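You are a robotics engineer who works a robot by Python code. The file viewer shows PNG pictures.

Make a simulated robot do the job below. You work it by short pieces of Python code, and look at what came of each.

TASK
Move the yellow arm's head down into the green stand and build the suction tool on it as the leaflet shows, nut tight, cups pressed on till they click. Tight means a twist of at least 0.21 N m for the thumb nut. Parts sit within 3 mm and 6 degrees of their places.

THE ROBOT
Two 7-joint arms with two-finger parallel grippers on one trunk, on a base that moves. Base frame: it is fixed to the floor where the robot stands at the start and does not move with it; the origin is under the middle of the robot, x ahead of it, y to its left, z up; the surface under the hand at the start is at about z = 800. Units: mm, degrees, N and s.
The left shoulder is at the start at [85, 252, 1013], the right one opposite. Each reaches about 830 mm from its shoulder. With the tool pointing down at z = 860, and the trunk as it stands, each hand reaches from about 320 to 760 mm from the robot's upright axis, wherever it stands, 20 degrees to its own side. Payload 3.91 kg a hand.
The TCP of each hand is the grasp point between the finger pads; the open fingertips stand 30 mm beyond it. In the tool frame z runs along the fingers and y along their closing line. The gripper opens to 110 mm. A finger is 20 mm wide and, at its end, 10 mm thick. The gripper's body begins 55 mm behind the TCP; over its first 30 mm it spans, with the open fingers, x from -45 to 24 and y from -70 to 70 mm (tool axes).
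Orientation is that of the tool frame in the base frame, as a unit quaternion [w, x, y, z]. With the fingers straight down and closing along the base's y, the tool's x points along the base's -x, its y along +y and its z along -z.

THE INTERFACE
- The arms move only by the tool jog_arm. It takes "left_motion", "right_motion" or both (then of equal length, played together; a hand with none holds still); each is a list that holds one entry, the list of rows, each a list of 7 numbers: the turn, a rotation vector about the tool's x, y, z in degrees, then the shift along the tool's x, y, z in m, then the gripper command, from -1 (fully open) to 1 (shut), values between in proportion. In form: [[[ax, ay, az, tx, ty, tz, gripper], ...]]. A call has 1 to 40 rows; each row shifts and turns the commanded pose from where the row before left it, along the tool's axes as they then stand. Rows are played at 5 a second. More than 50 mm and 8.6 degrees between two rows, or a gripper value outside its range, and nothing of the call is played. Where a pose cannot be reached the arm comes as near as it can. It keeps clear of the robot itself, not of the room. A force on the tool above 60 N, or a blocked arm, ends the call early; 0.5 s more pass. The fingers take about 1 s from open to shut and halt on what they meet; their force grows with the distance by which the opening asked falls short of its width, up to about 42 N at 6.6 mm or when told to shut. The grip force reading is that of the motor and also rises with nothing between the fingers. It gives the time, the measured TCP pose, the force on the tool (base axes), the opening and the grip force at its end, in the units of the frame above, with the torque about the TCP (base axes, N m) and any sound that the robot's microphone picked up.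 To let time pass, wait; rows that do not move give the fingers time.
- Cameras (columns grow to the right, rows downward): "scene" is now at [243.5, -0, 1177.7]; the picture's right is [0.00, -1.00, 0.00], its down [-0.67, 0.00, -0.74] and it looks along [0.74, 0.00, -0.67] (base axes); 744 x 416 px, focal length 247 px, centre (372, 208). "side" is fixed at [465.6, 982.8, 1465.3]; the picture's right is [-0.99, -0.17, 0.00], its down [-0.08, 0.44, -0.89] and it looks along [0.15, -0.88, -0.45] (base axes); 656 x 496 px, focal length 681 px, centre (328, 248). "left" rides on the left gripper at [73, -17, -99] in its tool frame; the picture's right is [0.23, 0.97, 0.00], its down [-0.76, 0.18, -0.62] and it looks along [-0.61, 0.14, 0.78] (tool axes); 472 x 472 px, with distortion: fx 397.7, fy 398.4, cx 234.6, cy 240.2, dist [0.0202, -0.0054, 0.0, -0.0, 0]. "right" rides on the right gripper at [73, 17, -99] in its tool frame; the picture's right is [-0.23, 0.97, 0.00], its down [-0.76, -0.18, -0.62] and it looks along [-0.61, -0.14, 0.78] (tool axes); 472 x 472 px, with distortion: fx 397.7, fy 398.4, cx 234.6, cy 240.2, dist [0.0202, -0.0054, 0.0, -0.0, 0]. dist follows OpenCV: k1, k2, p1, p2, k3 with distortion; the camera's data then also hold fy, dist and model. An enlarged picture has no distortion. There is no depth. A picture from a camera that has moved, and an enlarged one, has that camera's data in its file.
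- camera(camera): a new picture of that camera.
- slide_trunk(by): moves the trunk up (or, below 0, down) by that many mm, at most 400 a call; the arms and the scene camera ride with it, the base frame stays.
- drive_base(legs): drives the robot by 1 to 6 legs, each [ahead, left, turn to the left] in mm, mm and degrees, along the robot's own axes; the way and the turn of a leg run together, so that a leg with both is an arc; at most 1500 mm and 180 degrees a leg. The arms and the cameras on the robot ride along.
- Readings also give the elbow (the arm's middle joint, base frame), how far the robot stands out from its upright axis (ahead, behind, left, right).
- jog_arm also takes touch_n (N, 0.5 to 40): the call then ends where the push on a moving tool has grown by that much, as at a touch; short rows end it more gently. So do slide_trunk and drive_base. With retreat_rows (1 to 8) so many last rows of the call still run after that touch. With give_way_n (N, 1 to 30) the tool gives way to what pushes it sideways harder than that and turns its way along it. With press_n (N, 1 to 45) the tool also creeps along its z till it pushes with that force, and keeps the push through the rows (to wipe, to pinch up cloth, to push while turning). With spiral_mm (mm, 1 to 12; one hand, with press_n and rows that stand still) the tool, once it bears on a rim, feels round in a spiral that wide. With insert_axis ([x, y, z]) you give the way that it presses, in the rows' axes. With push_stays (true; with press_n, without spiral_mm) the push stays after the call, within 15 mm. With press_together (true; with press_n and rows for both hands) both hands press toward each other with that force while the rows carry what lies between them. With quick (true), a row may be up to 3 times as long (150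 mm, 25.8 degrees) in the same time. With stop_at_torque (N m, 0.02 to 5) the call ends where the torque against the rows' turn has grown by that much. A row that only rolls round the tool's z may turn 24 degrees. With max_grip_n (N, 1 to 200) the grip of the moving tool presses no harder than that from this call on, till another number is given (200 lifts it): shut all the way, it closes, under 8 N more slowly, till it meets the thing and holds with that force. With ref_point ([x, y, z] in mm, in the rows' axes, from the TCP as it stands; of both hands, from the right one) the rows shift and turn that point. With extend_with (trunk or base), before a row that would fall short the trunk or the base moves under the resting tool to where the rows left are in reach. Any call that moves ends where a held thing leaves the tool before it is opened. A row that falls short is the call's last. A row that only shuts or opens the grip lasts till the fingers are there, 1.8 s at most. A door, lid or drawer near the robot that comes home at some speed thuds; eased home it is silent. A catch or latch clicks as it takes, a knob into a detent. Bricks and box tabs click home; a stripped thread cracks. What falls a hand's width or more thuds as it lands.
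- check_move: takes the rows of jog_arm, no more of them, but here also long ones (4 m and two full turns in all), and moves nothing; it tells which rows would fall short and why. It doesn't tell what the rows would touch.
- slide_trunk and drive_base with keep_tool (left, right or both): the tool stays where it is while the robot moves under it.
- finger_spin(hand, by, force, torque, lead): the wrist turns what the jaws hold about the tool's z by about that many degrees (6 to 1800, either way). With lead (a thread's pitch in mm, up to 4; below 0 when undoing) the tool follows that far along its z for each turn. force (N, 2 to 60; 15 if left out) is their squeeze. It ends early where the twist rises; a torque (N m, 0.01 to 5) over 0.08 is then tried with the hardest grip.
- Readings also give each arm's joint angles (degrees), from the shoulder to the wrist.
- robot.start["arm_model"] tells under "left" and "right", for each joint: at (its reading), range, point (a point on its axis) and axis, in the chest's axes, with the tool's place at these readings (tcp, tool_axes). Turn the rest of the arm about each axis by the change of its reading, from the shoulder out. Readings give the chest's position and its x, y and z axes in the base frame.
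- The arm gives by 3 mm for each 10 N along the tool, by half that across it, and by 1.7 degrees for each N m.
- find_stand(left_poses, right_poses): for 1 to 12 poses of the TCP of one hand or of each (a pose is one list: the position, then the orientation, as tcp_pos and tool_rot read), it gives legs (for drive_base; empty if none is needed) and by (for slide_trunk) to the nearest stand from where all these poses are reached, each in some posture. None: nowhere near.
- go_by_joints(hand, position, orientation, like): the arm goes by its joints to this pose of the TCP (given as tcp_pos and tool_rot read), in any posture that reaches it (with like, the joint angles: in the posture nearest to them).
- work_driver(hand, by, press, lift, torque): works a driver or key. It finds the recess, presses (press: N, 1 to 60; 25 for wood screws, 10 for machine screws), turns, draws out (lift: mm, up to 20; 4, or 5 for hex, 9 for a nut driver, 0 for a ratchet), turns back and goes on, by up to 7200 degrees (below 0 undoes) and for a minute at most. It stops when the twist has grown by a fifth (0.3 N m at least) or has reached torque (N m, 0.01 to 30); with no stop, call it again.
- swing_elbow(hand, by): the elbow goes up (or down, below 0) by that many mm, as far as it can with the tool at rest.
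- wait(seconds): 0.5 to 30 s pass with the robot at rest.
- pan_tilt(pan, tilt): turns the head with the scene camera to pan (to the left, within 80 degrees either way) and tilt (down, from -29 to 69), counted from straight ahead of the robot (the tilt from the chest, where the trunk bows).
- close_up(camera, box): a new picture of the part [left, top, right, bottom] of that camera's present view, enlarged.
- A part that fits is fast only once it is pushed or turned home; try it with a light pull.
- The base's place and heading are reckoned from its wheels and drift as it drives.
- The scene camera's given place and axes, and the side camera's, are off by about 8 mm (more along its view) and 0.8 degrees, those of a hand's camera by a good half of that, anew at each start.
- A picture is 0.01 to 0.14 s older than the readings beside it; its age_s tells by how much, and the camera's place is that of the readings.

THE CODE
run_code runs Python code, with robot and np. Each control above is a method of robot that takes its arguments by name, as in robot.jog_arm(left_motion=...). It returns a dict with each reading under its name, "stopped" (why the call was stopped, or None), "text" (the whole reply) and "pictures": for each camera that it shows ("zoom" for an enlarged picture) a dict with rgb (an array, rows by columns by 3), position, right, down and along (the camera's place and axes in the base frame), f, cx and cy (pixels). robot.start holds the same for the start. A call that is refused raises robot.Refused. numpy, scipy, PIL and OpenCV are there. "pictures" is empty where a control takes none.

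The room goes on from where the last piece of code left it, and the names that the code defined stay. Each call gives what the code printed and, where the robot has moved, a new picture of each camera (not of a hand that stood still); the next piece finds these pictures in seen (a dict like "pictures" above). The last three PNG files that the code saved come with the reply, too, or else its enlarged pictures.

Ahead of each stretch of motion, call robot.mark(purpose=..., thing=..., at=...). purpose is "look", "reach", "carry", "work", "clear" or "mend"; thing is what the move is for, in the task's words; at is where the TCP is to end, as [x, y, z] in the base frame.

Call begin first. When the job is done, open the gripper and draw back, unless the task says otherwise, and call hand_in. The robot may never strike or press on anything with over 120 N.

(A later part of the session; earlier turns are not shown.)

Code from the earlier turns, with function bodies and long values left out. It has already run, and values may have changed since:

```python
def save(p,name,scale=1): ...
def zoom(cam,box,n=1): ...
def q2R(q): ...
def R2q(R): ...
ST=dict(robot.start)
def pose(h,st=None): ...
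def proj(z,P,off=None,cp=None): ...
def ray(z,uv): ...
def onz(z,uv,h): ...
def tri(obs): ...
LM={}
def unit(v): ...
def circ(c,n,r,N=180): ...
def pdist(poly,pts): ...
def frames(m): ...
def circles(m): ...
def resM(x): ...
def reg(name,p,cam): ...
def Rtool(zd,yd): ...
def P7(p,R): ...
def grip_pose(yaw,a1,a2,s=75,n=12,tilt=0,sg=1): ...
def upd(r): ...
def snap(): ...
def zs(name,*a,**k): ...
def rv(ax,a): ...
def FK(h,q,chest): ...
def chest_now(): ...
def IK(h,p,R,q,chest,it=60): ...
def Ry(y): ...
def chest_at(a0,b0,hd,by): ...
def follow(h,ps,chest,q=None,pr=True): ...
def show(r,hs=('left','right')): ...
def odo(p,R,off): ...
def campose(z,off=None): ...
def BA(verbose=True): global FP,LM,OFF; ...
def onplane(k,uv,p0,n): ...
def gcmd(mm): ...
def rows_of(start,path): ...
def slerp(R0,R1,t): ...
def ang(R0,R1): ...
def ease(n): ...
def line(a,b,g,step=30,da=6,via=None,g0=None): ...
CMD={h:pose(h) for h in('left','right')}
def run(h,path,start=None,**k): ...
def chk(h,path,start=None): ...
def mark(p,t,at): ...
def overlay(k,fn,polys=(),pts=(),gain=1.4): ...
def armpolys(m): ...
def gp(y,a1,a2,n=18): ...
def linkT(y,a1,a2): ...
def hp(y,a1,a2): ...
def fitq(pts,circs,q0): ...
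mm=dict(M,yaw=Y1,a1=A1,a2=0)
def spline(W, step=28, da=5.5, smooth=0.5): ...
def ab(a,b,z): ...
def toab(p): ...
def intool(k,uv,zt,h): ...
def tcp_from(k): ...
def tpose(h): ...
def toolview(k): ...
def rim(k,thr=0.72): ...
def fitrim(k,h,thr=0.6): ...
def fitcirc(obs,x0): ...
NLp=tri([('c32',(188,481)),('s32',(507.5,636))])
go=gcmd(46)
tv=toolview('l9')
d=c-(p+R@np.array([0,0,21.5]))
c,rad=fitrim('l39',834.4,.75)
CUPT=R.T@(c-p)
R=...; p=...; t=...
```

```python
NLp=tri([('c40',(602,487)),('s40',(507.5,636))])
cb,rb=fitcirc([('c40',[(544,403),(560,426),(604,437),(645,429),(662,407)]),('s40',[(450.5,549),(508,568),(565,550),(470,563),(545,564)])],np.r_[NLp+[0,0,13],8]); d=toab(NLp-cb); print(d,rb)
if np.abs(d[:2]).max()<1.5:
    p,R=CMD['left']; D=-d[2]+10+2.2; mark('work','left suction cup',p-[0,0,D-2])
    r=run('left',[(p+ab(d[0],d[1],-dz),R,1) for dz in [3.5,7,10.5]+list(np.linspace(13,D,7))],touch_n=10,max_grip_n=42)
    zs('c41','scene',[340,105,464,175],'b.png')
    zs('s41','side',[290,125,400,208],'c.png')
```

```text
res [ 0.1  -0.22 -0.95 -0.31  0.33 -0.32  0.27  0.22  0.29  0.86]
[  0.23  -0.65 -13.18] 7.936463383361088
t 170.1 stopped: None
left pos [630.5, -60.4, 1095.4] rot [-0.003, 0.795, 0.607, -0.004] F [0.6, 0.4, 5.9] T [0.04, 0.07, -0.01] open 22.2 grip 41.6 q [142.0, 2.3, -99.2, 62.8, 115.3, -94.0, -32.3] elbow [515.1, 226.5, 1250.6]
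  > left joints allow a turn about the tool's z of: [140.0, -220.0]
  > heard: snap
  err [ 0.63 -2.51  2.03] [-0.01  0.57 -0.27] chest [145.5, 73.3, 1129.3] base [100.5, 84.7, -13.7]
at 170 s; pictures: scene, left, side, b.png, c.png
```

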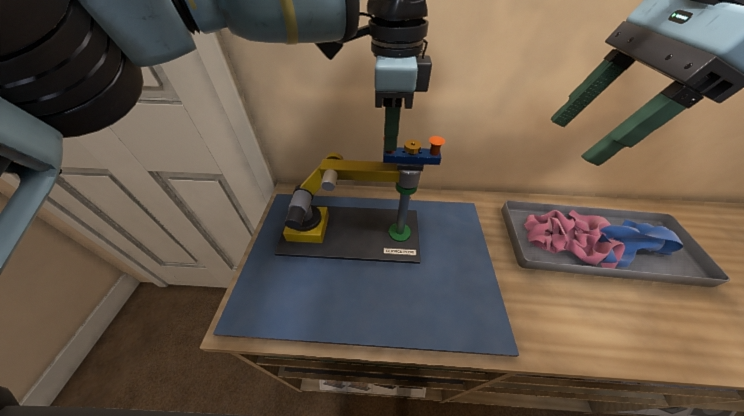

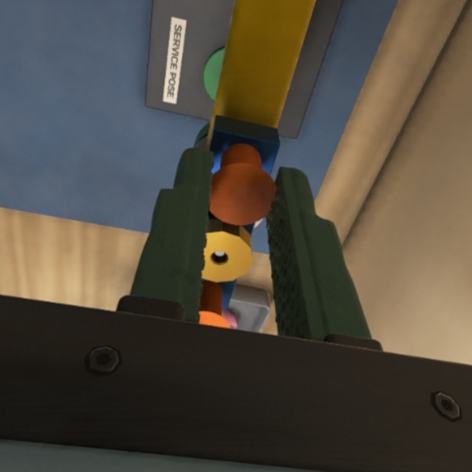

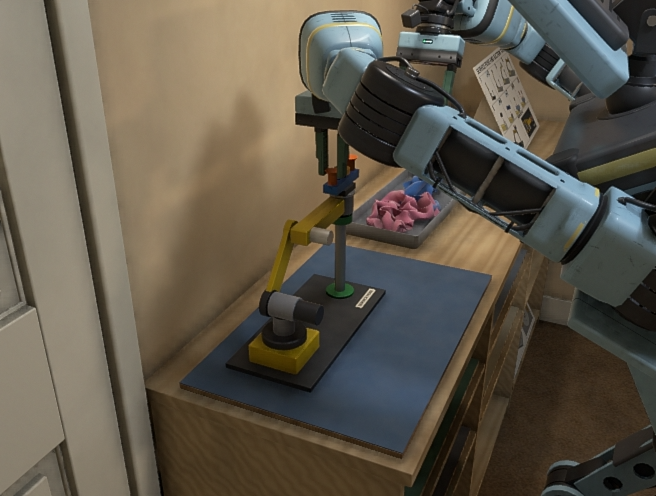

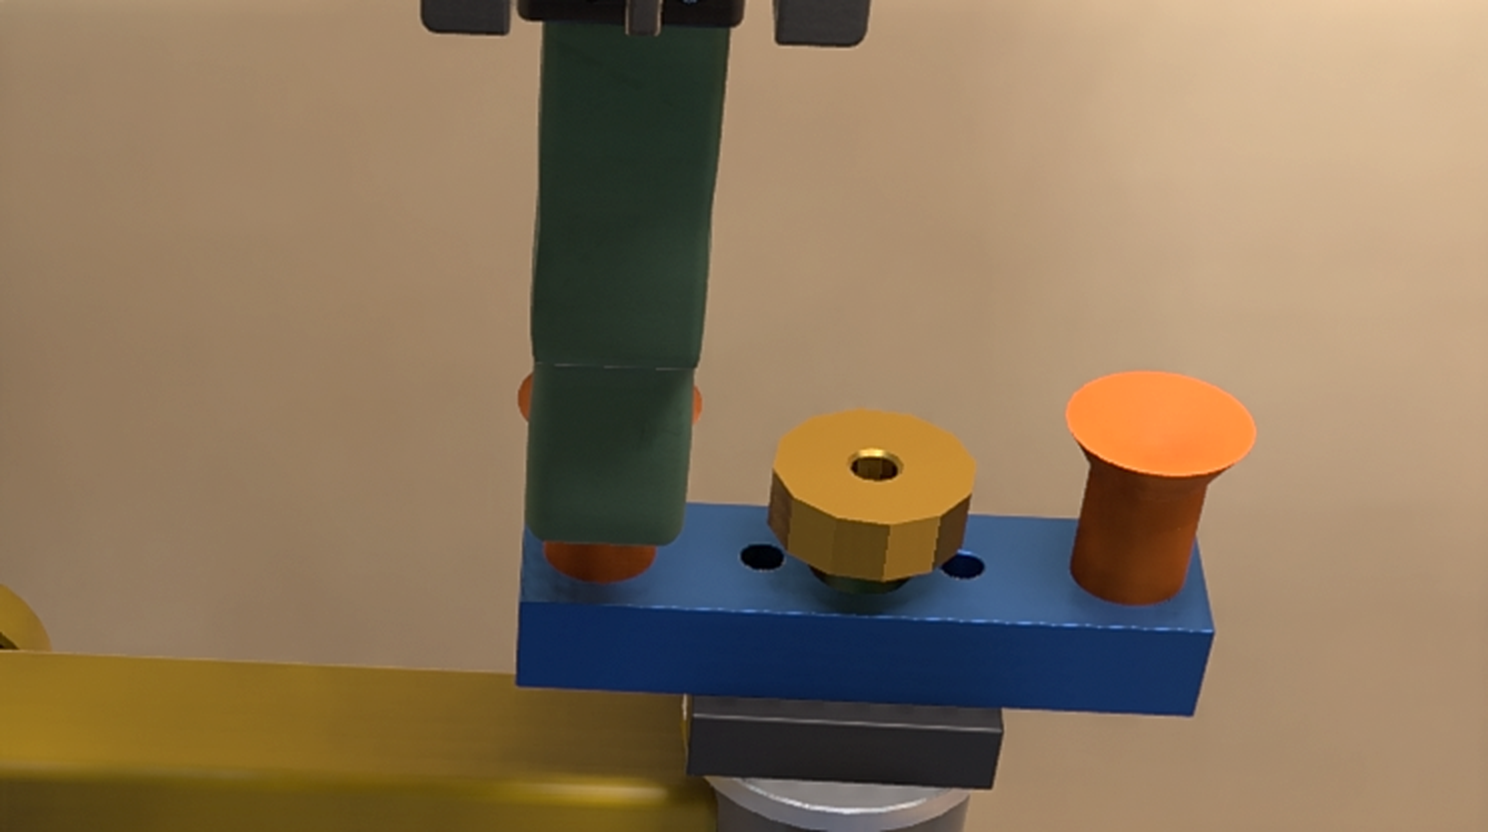

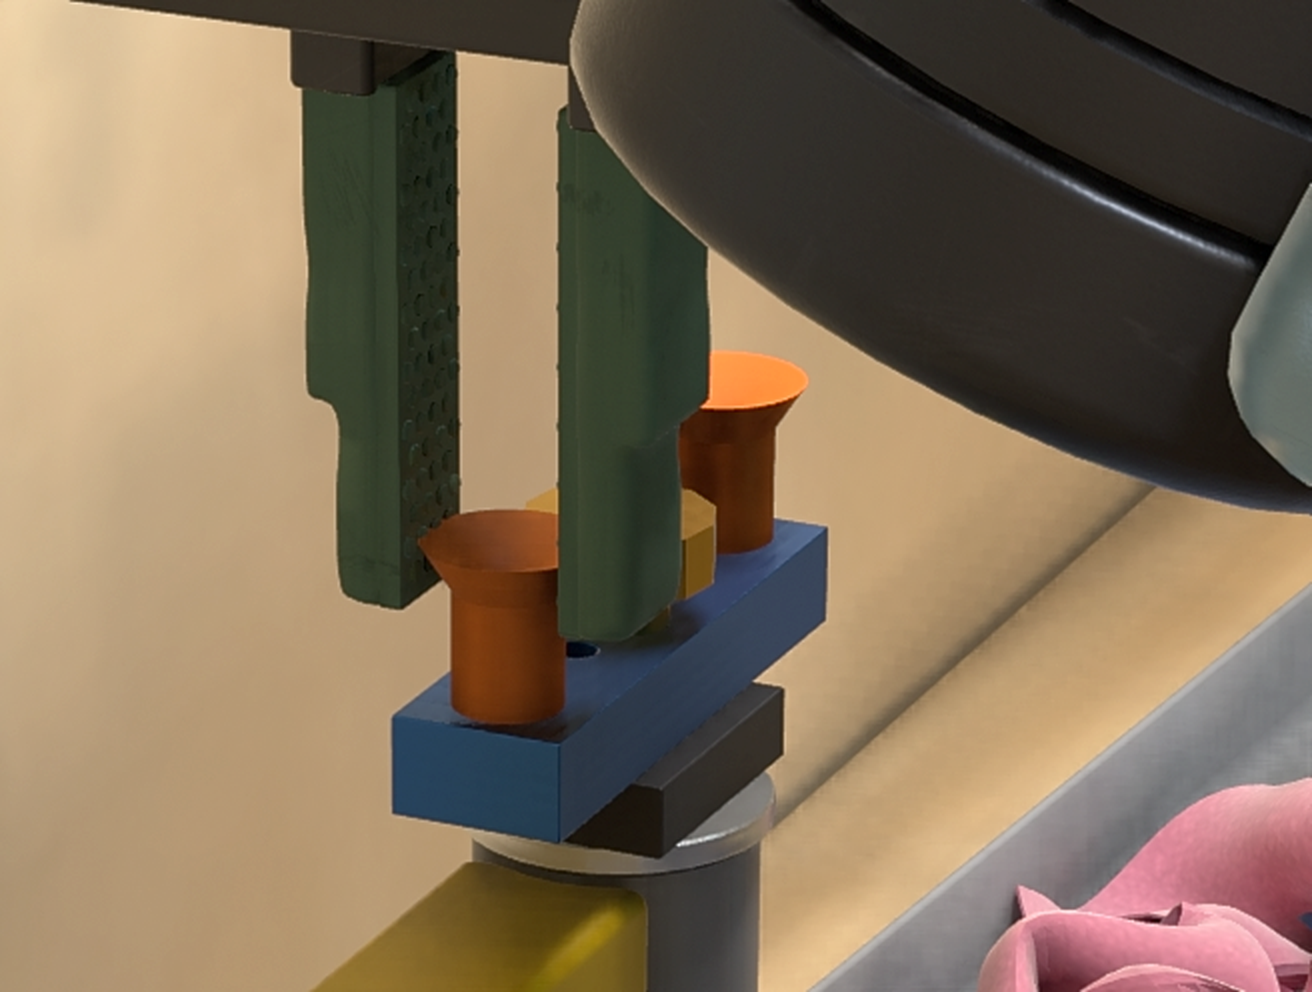

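```python
p,R=CMD['left']
r=run('left',[(p+[0,0,1.8],R,1)]+[(p+[0,0,3.4],R,1)]*3)
zs('s42','side',[290,125,400,208],'c.png')
```

```text
t 171.0 stopped: None
left pos [630.4, -60.3, 1095.4] rot [-0.002, 0.795, 0.607, -0.004] F [1.9, -2.4, -1.8] T [0.01, 0.05, 0.02] open 22.2 grip 41.3 q [142.0, 2.4, -99.1, 63.0, 115.2, -94.0, -32.1] elbow [516.0, 224.9, 1249.2]
  > left_mean force: [3.09, -0.42, -1.26]
  > right_mean force: [0.18, -0.11, 0.33]
  > left joints allow a turn about the tool's z of: [140.0, -220.0]
  err [ 0.53 -2.41 -1.37] [-0.1   0.5  -0.27] chest [145.9, 73.2, 1129.2] base [100.5, 84.7, -13.7]
at 171 s; pictures: scene, side, c.png
```

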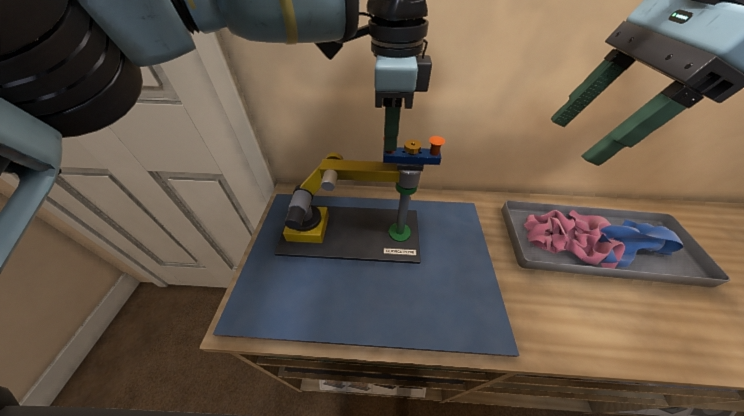

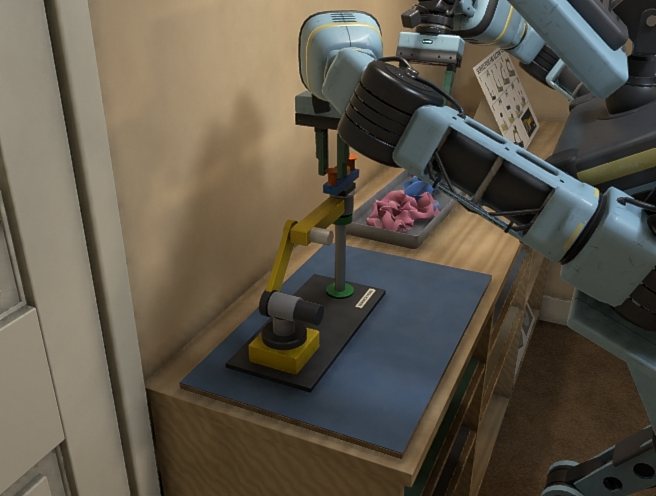

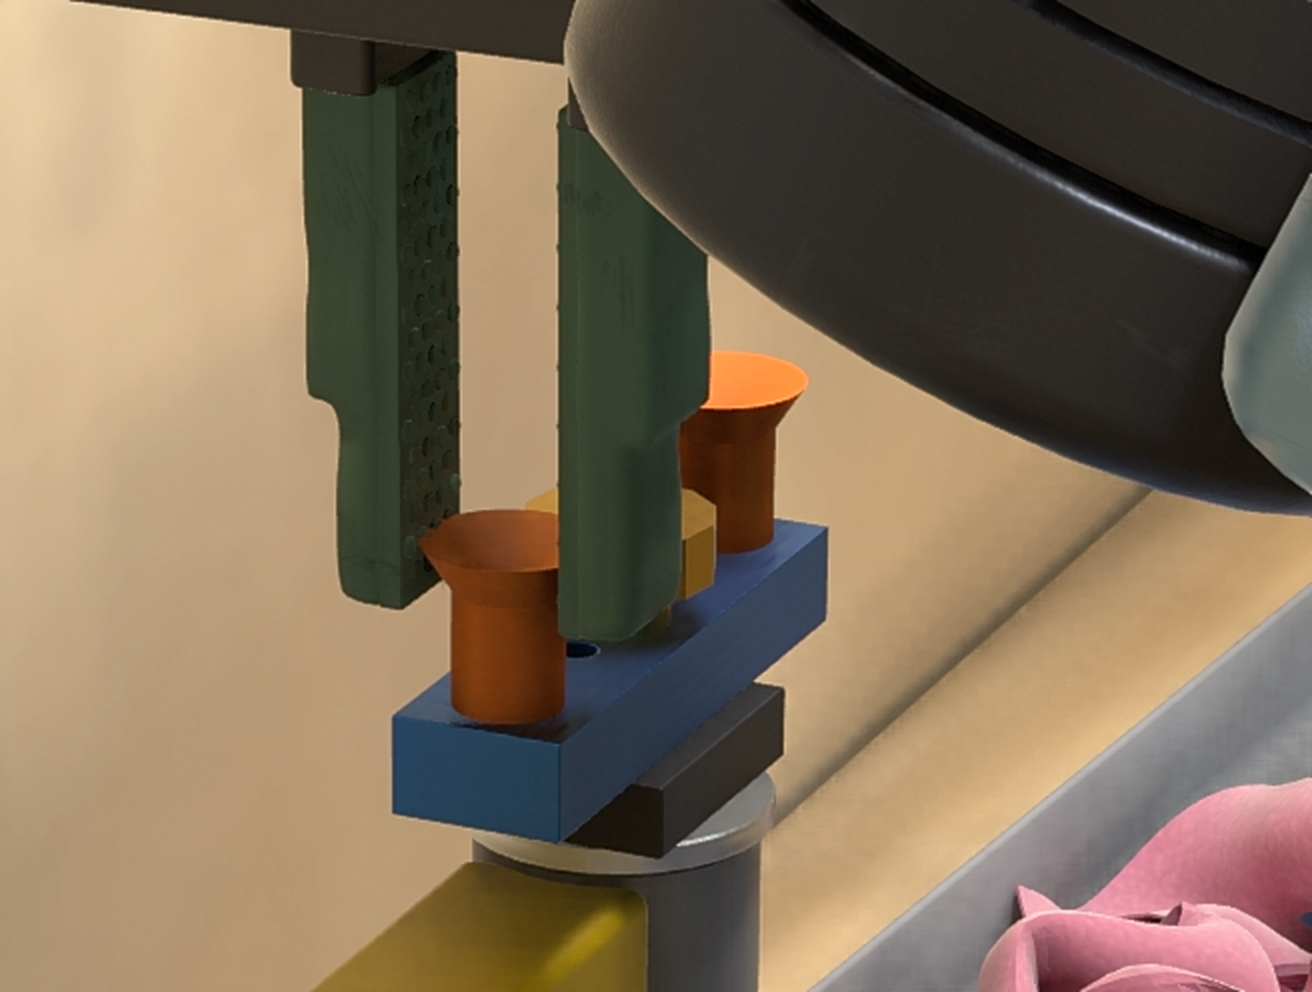

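```python
p,R=CMD['left']; t=ab(525,205,1165); go=gcmd(46)
path=spline([(p,R,go),(p+[0,0,38],R,go),(t,R,gcmd(70))],step=22,smooth=0.6)
chk('left',path)
mark('clear','left suction cup',t)
r=run('left',[(p,R,go)])
r=run('left',path)
zs('c43','scene',[270,125,470,270],'a.png')
zs('c44','scene',[350,125,474,200],'b.png')
zs('s43','side',[210,140,420,395],'c.png'); overlay('s43','c.png',[circ(*circles(mm)[k]) for k in('tur','sh','el','mot','emot','fl')],[LM[k] for k in('L1','L2','L3','L4','PNL')])
```

```text
every row is in reach
t 171.8 stopped: None
left pos [630.4, -59.6, 1095.6] rot [-0.003, 0.795, 0.607, -0.004] F [0.0, 0.3, -0.3] T [0.0, 0.0, 0.01] open 46.2 grip 0.1 q [142.0, 2.3, -99.0, 62.7, 115.2, -94.2, -32.2] elbow [516.0, 223.4, 1251.4]
  > left_mean force: [1.05, -0.07, -0.15]
  > right_mean force: [-0.17, -0.37, 0.0]
  > left joints allow a turn about the tool's z of: [140.0, -220.0]
  err [ 0.53 -1.71 -1.17] [-0.01  0.57 -0.27] chest [145.6, 73.3, 1129.3] base [100.4, 84.7, -13.7]
t 174.1 stopped: None
left pos [560.7, 60.6, 1164.7] rot [-0.001, 0.795, 0.606, -0.002] F [1.2, 0.4, -0.3] T [0.05, -0.01, -0.03] open 70.5 grip 0.0 q [152.6, 24.1, -94.8, 93.0, 122.3, -97.8, -21.9] elbow [503.7, 356.0, 1295.5]
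  > left joints allow a turn about the tool's z of: [150.0, -200.0]
  err [ 0.64 -2.51 -0.3 ] [-0.05  0.25 -0.37] chest [145.4, 73.3, 1129.1] base [100.4, 84.8, -13.7]
at 174 s; pictures: scene, left, side, a.png, b.png, c.png
```

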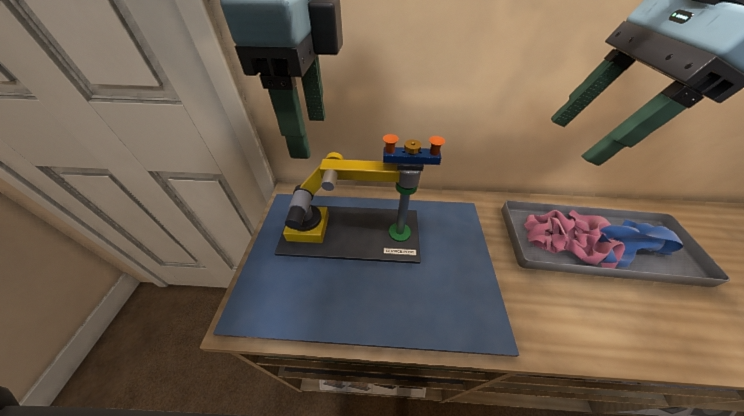

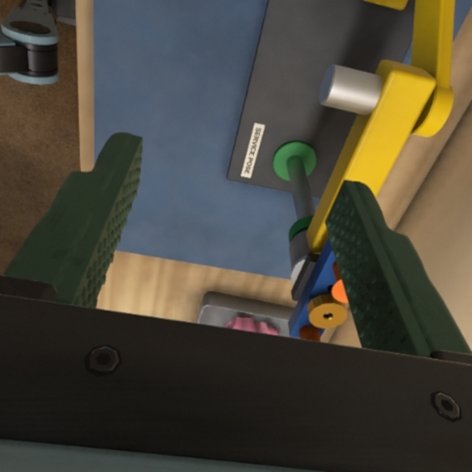

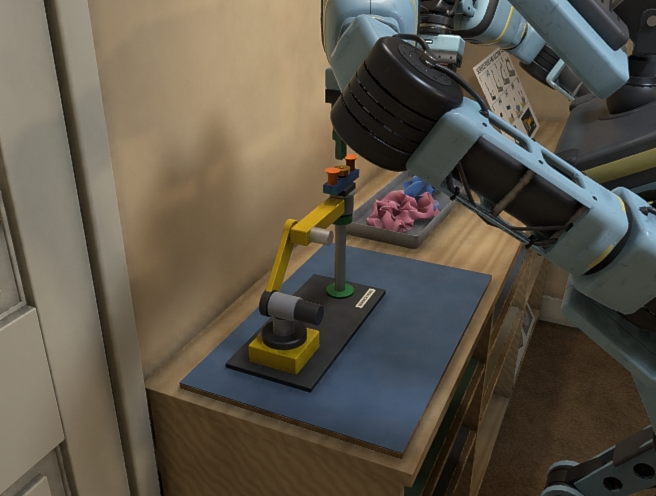

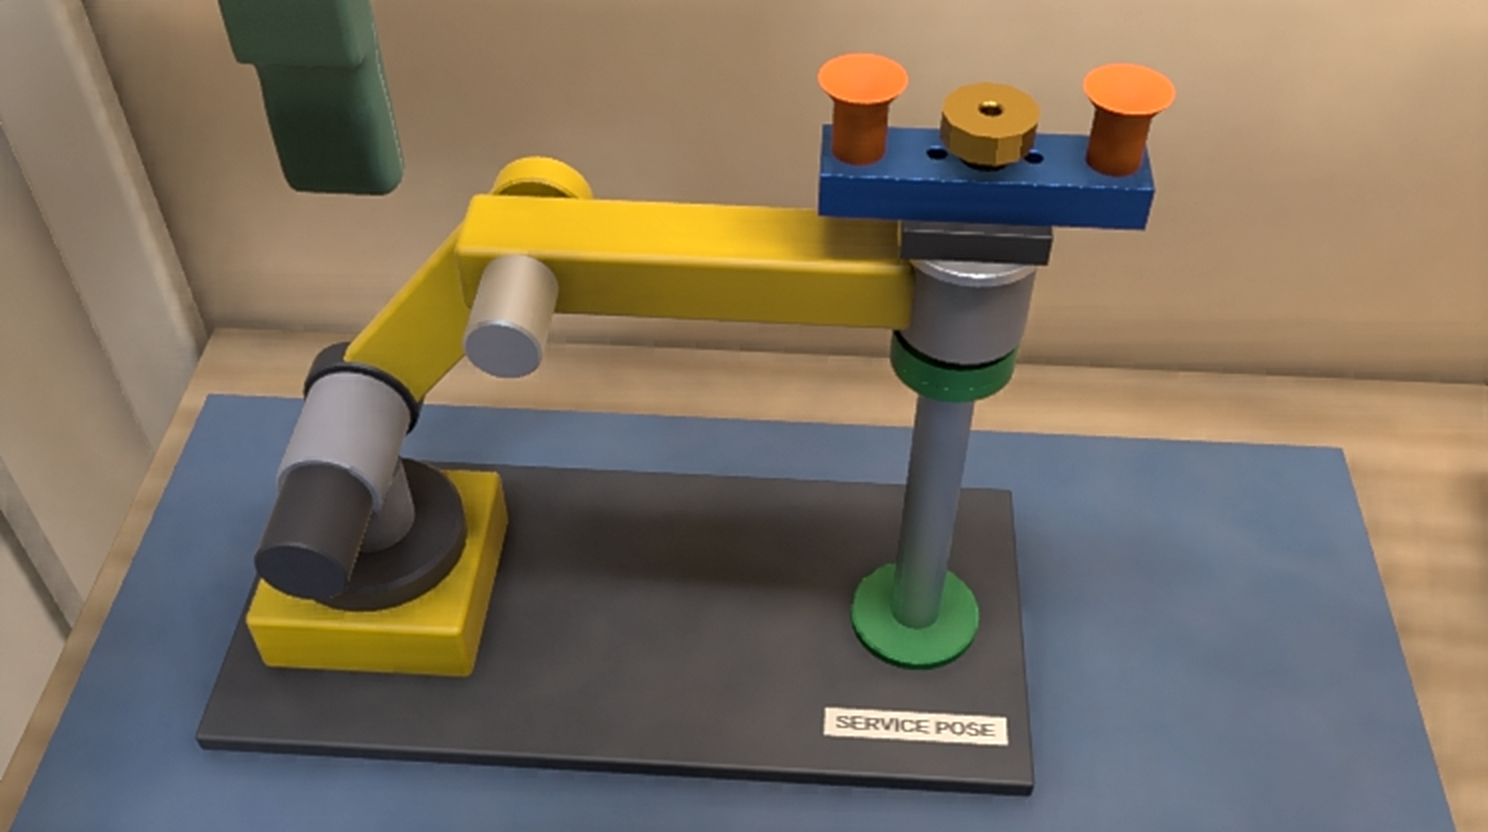

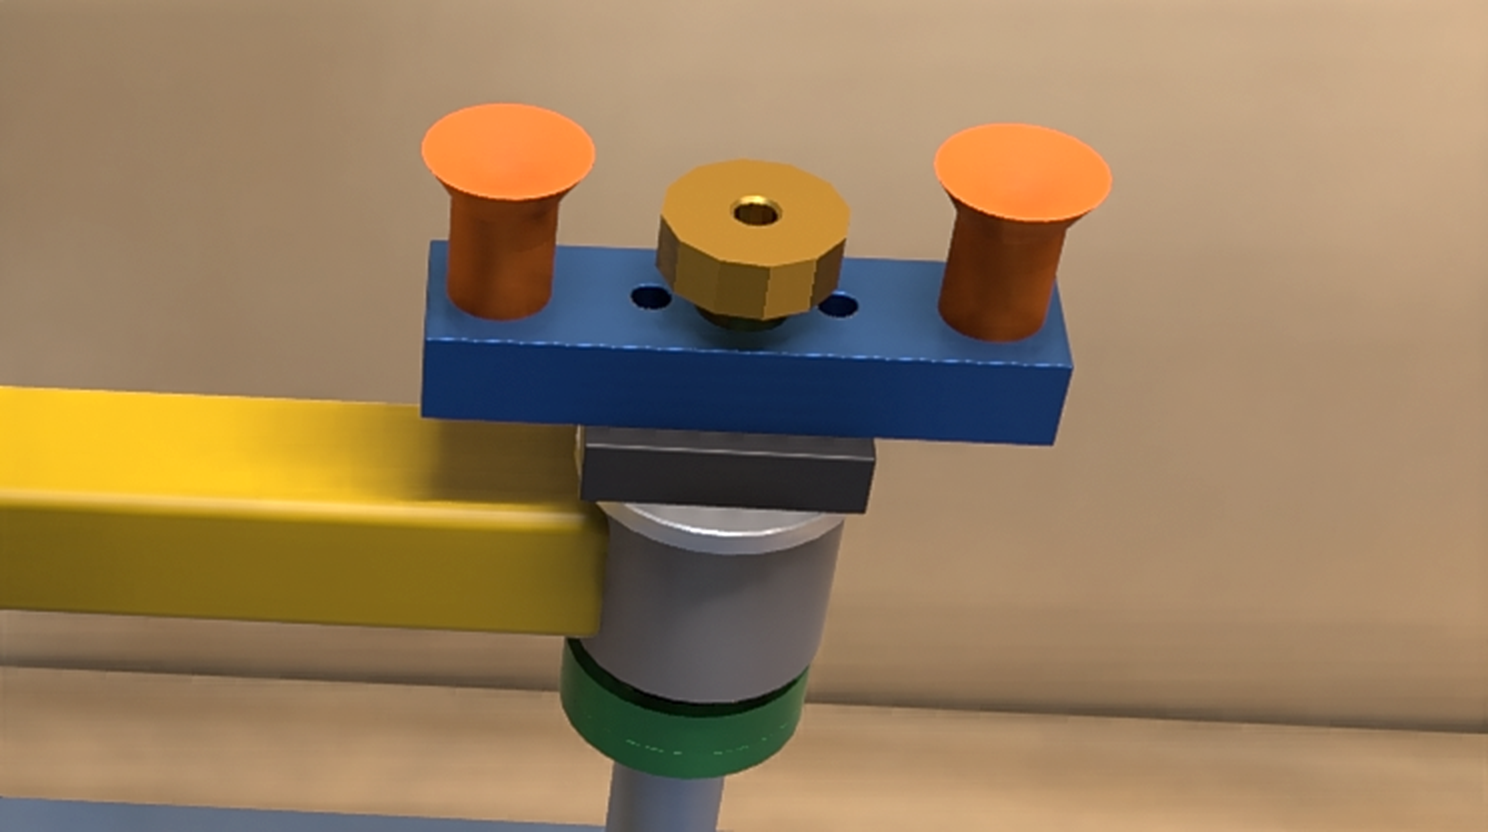

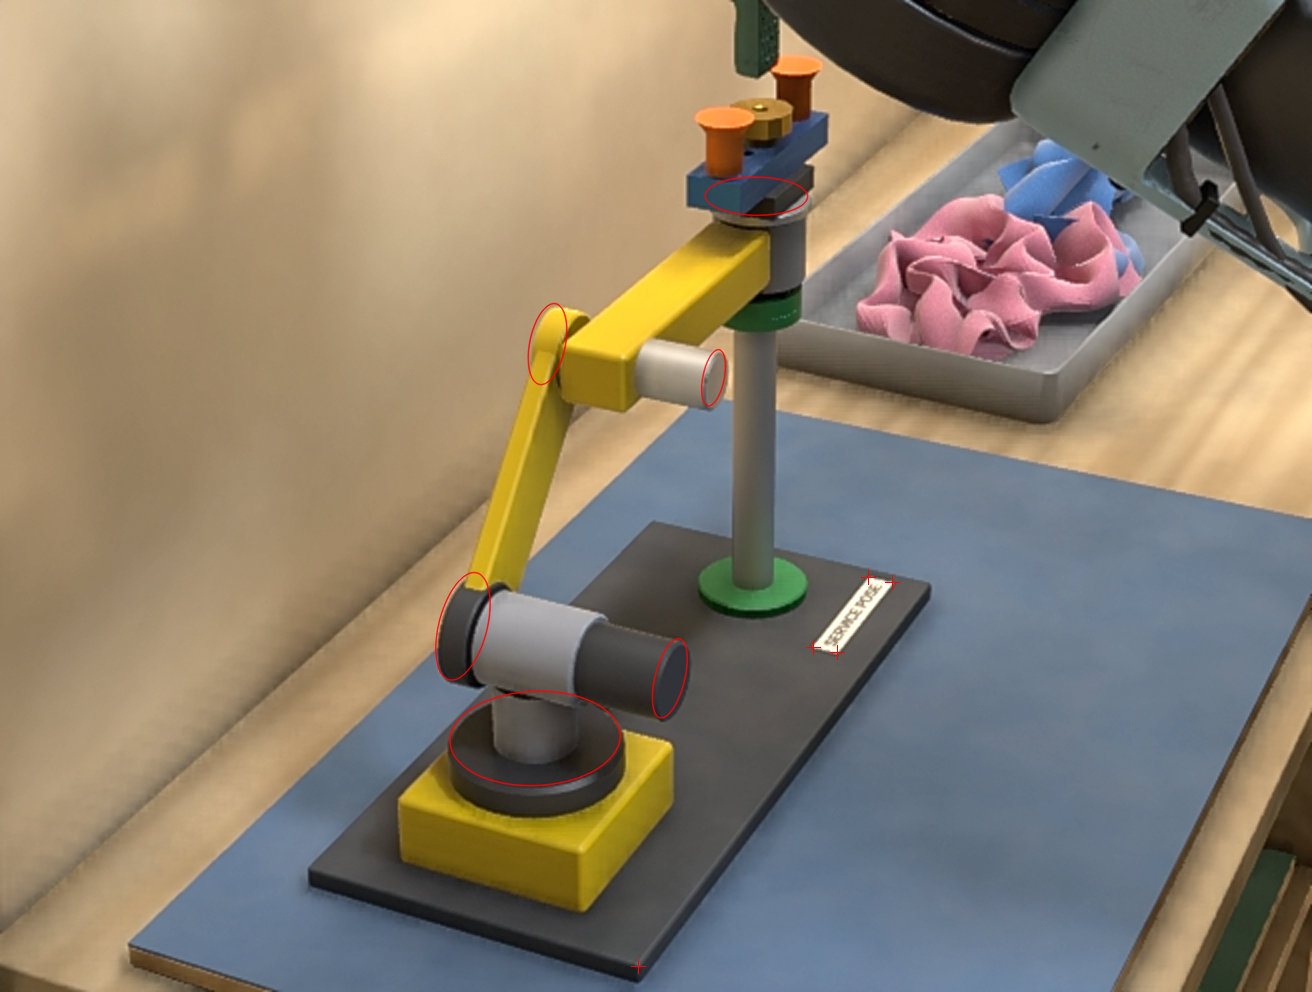

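Request:
hand_in()

```text
Handed in.
```

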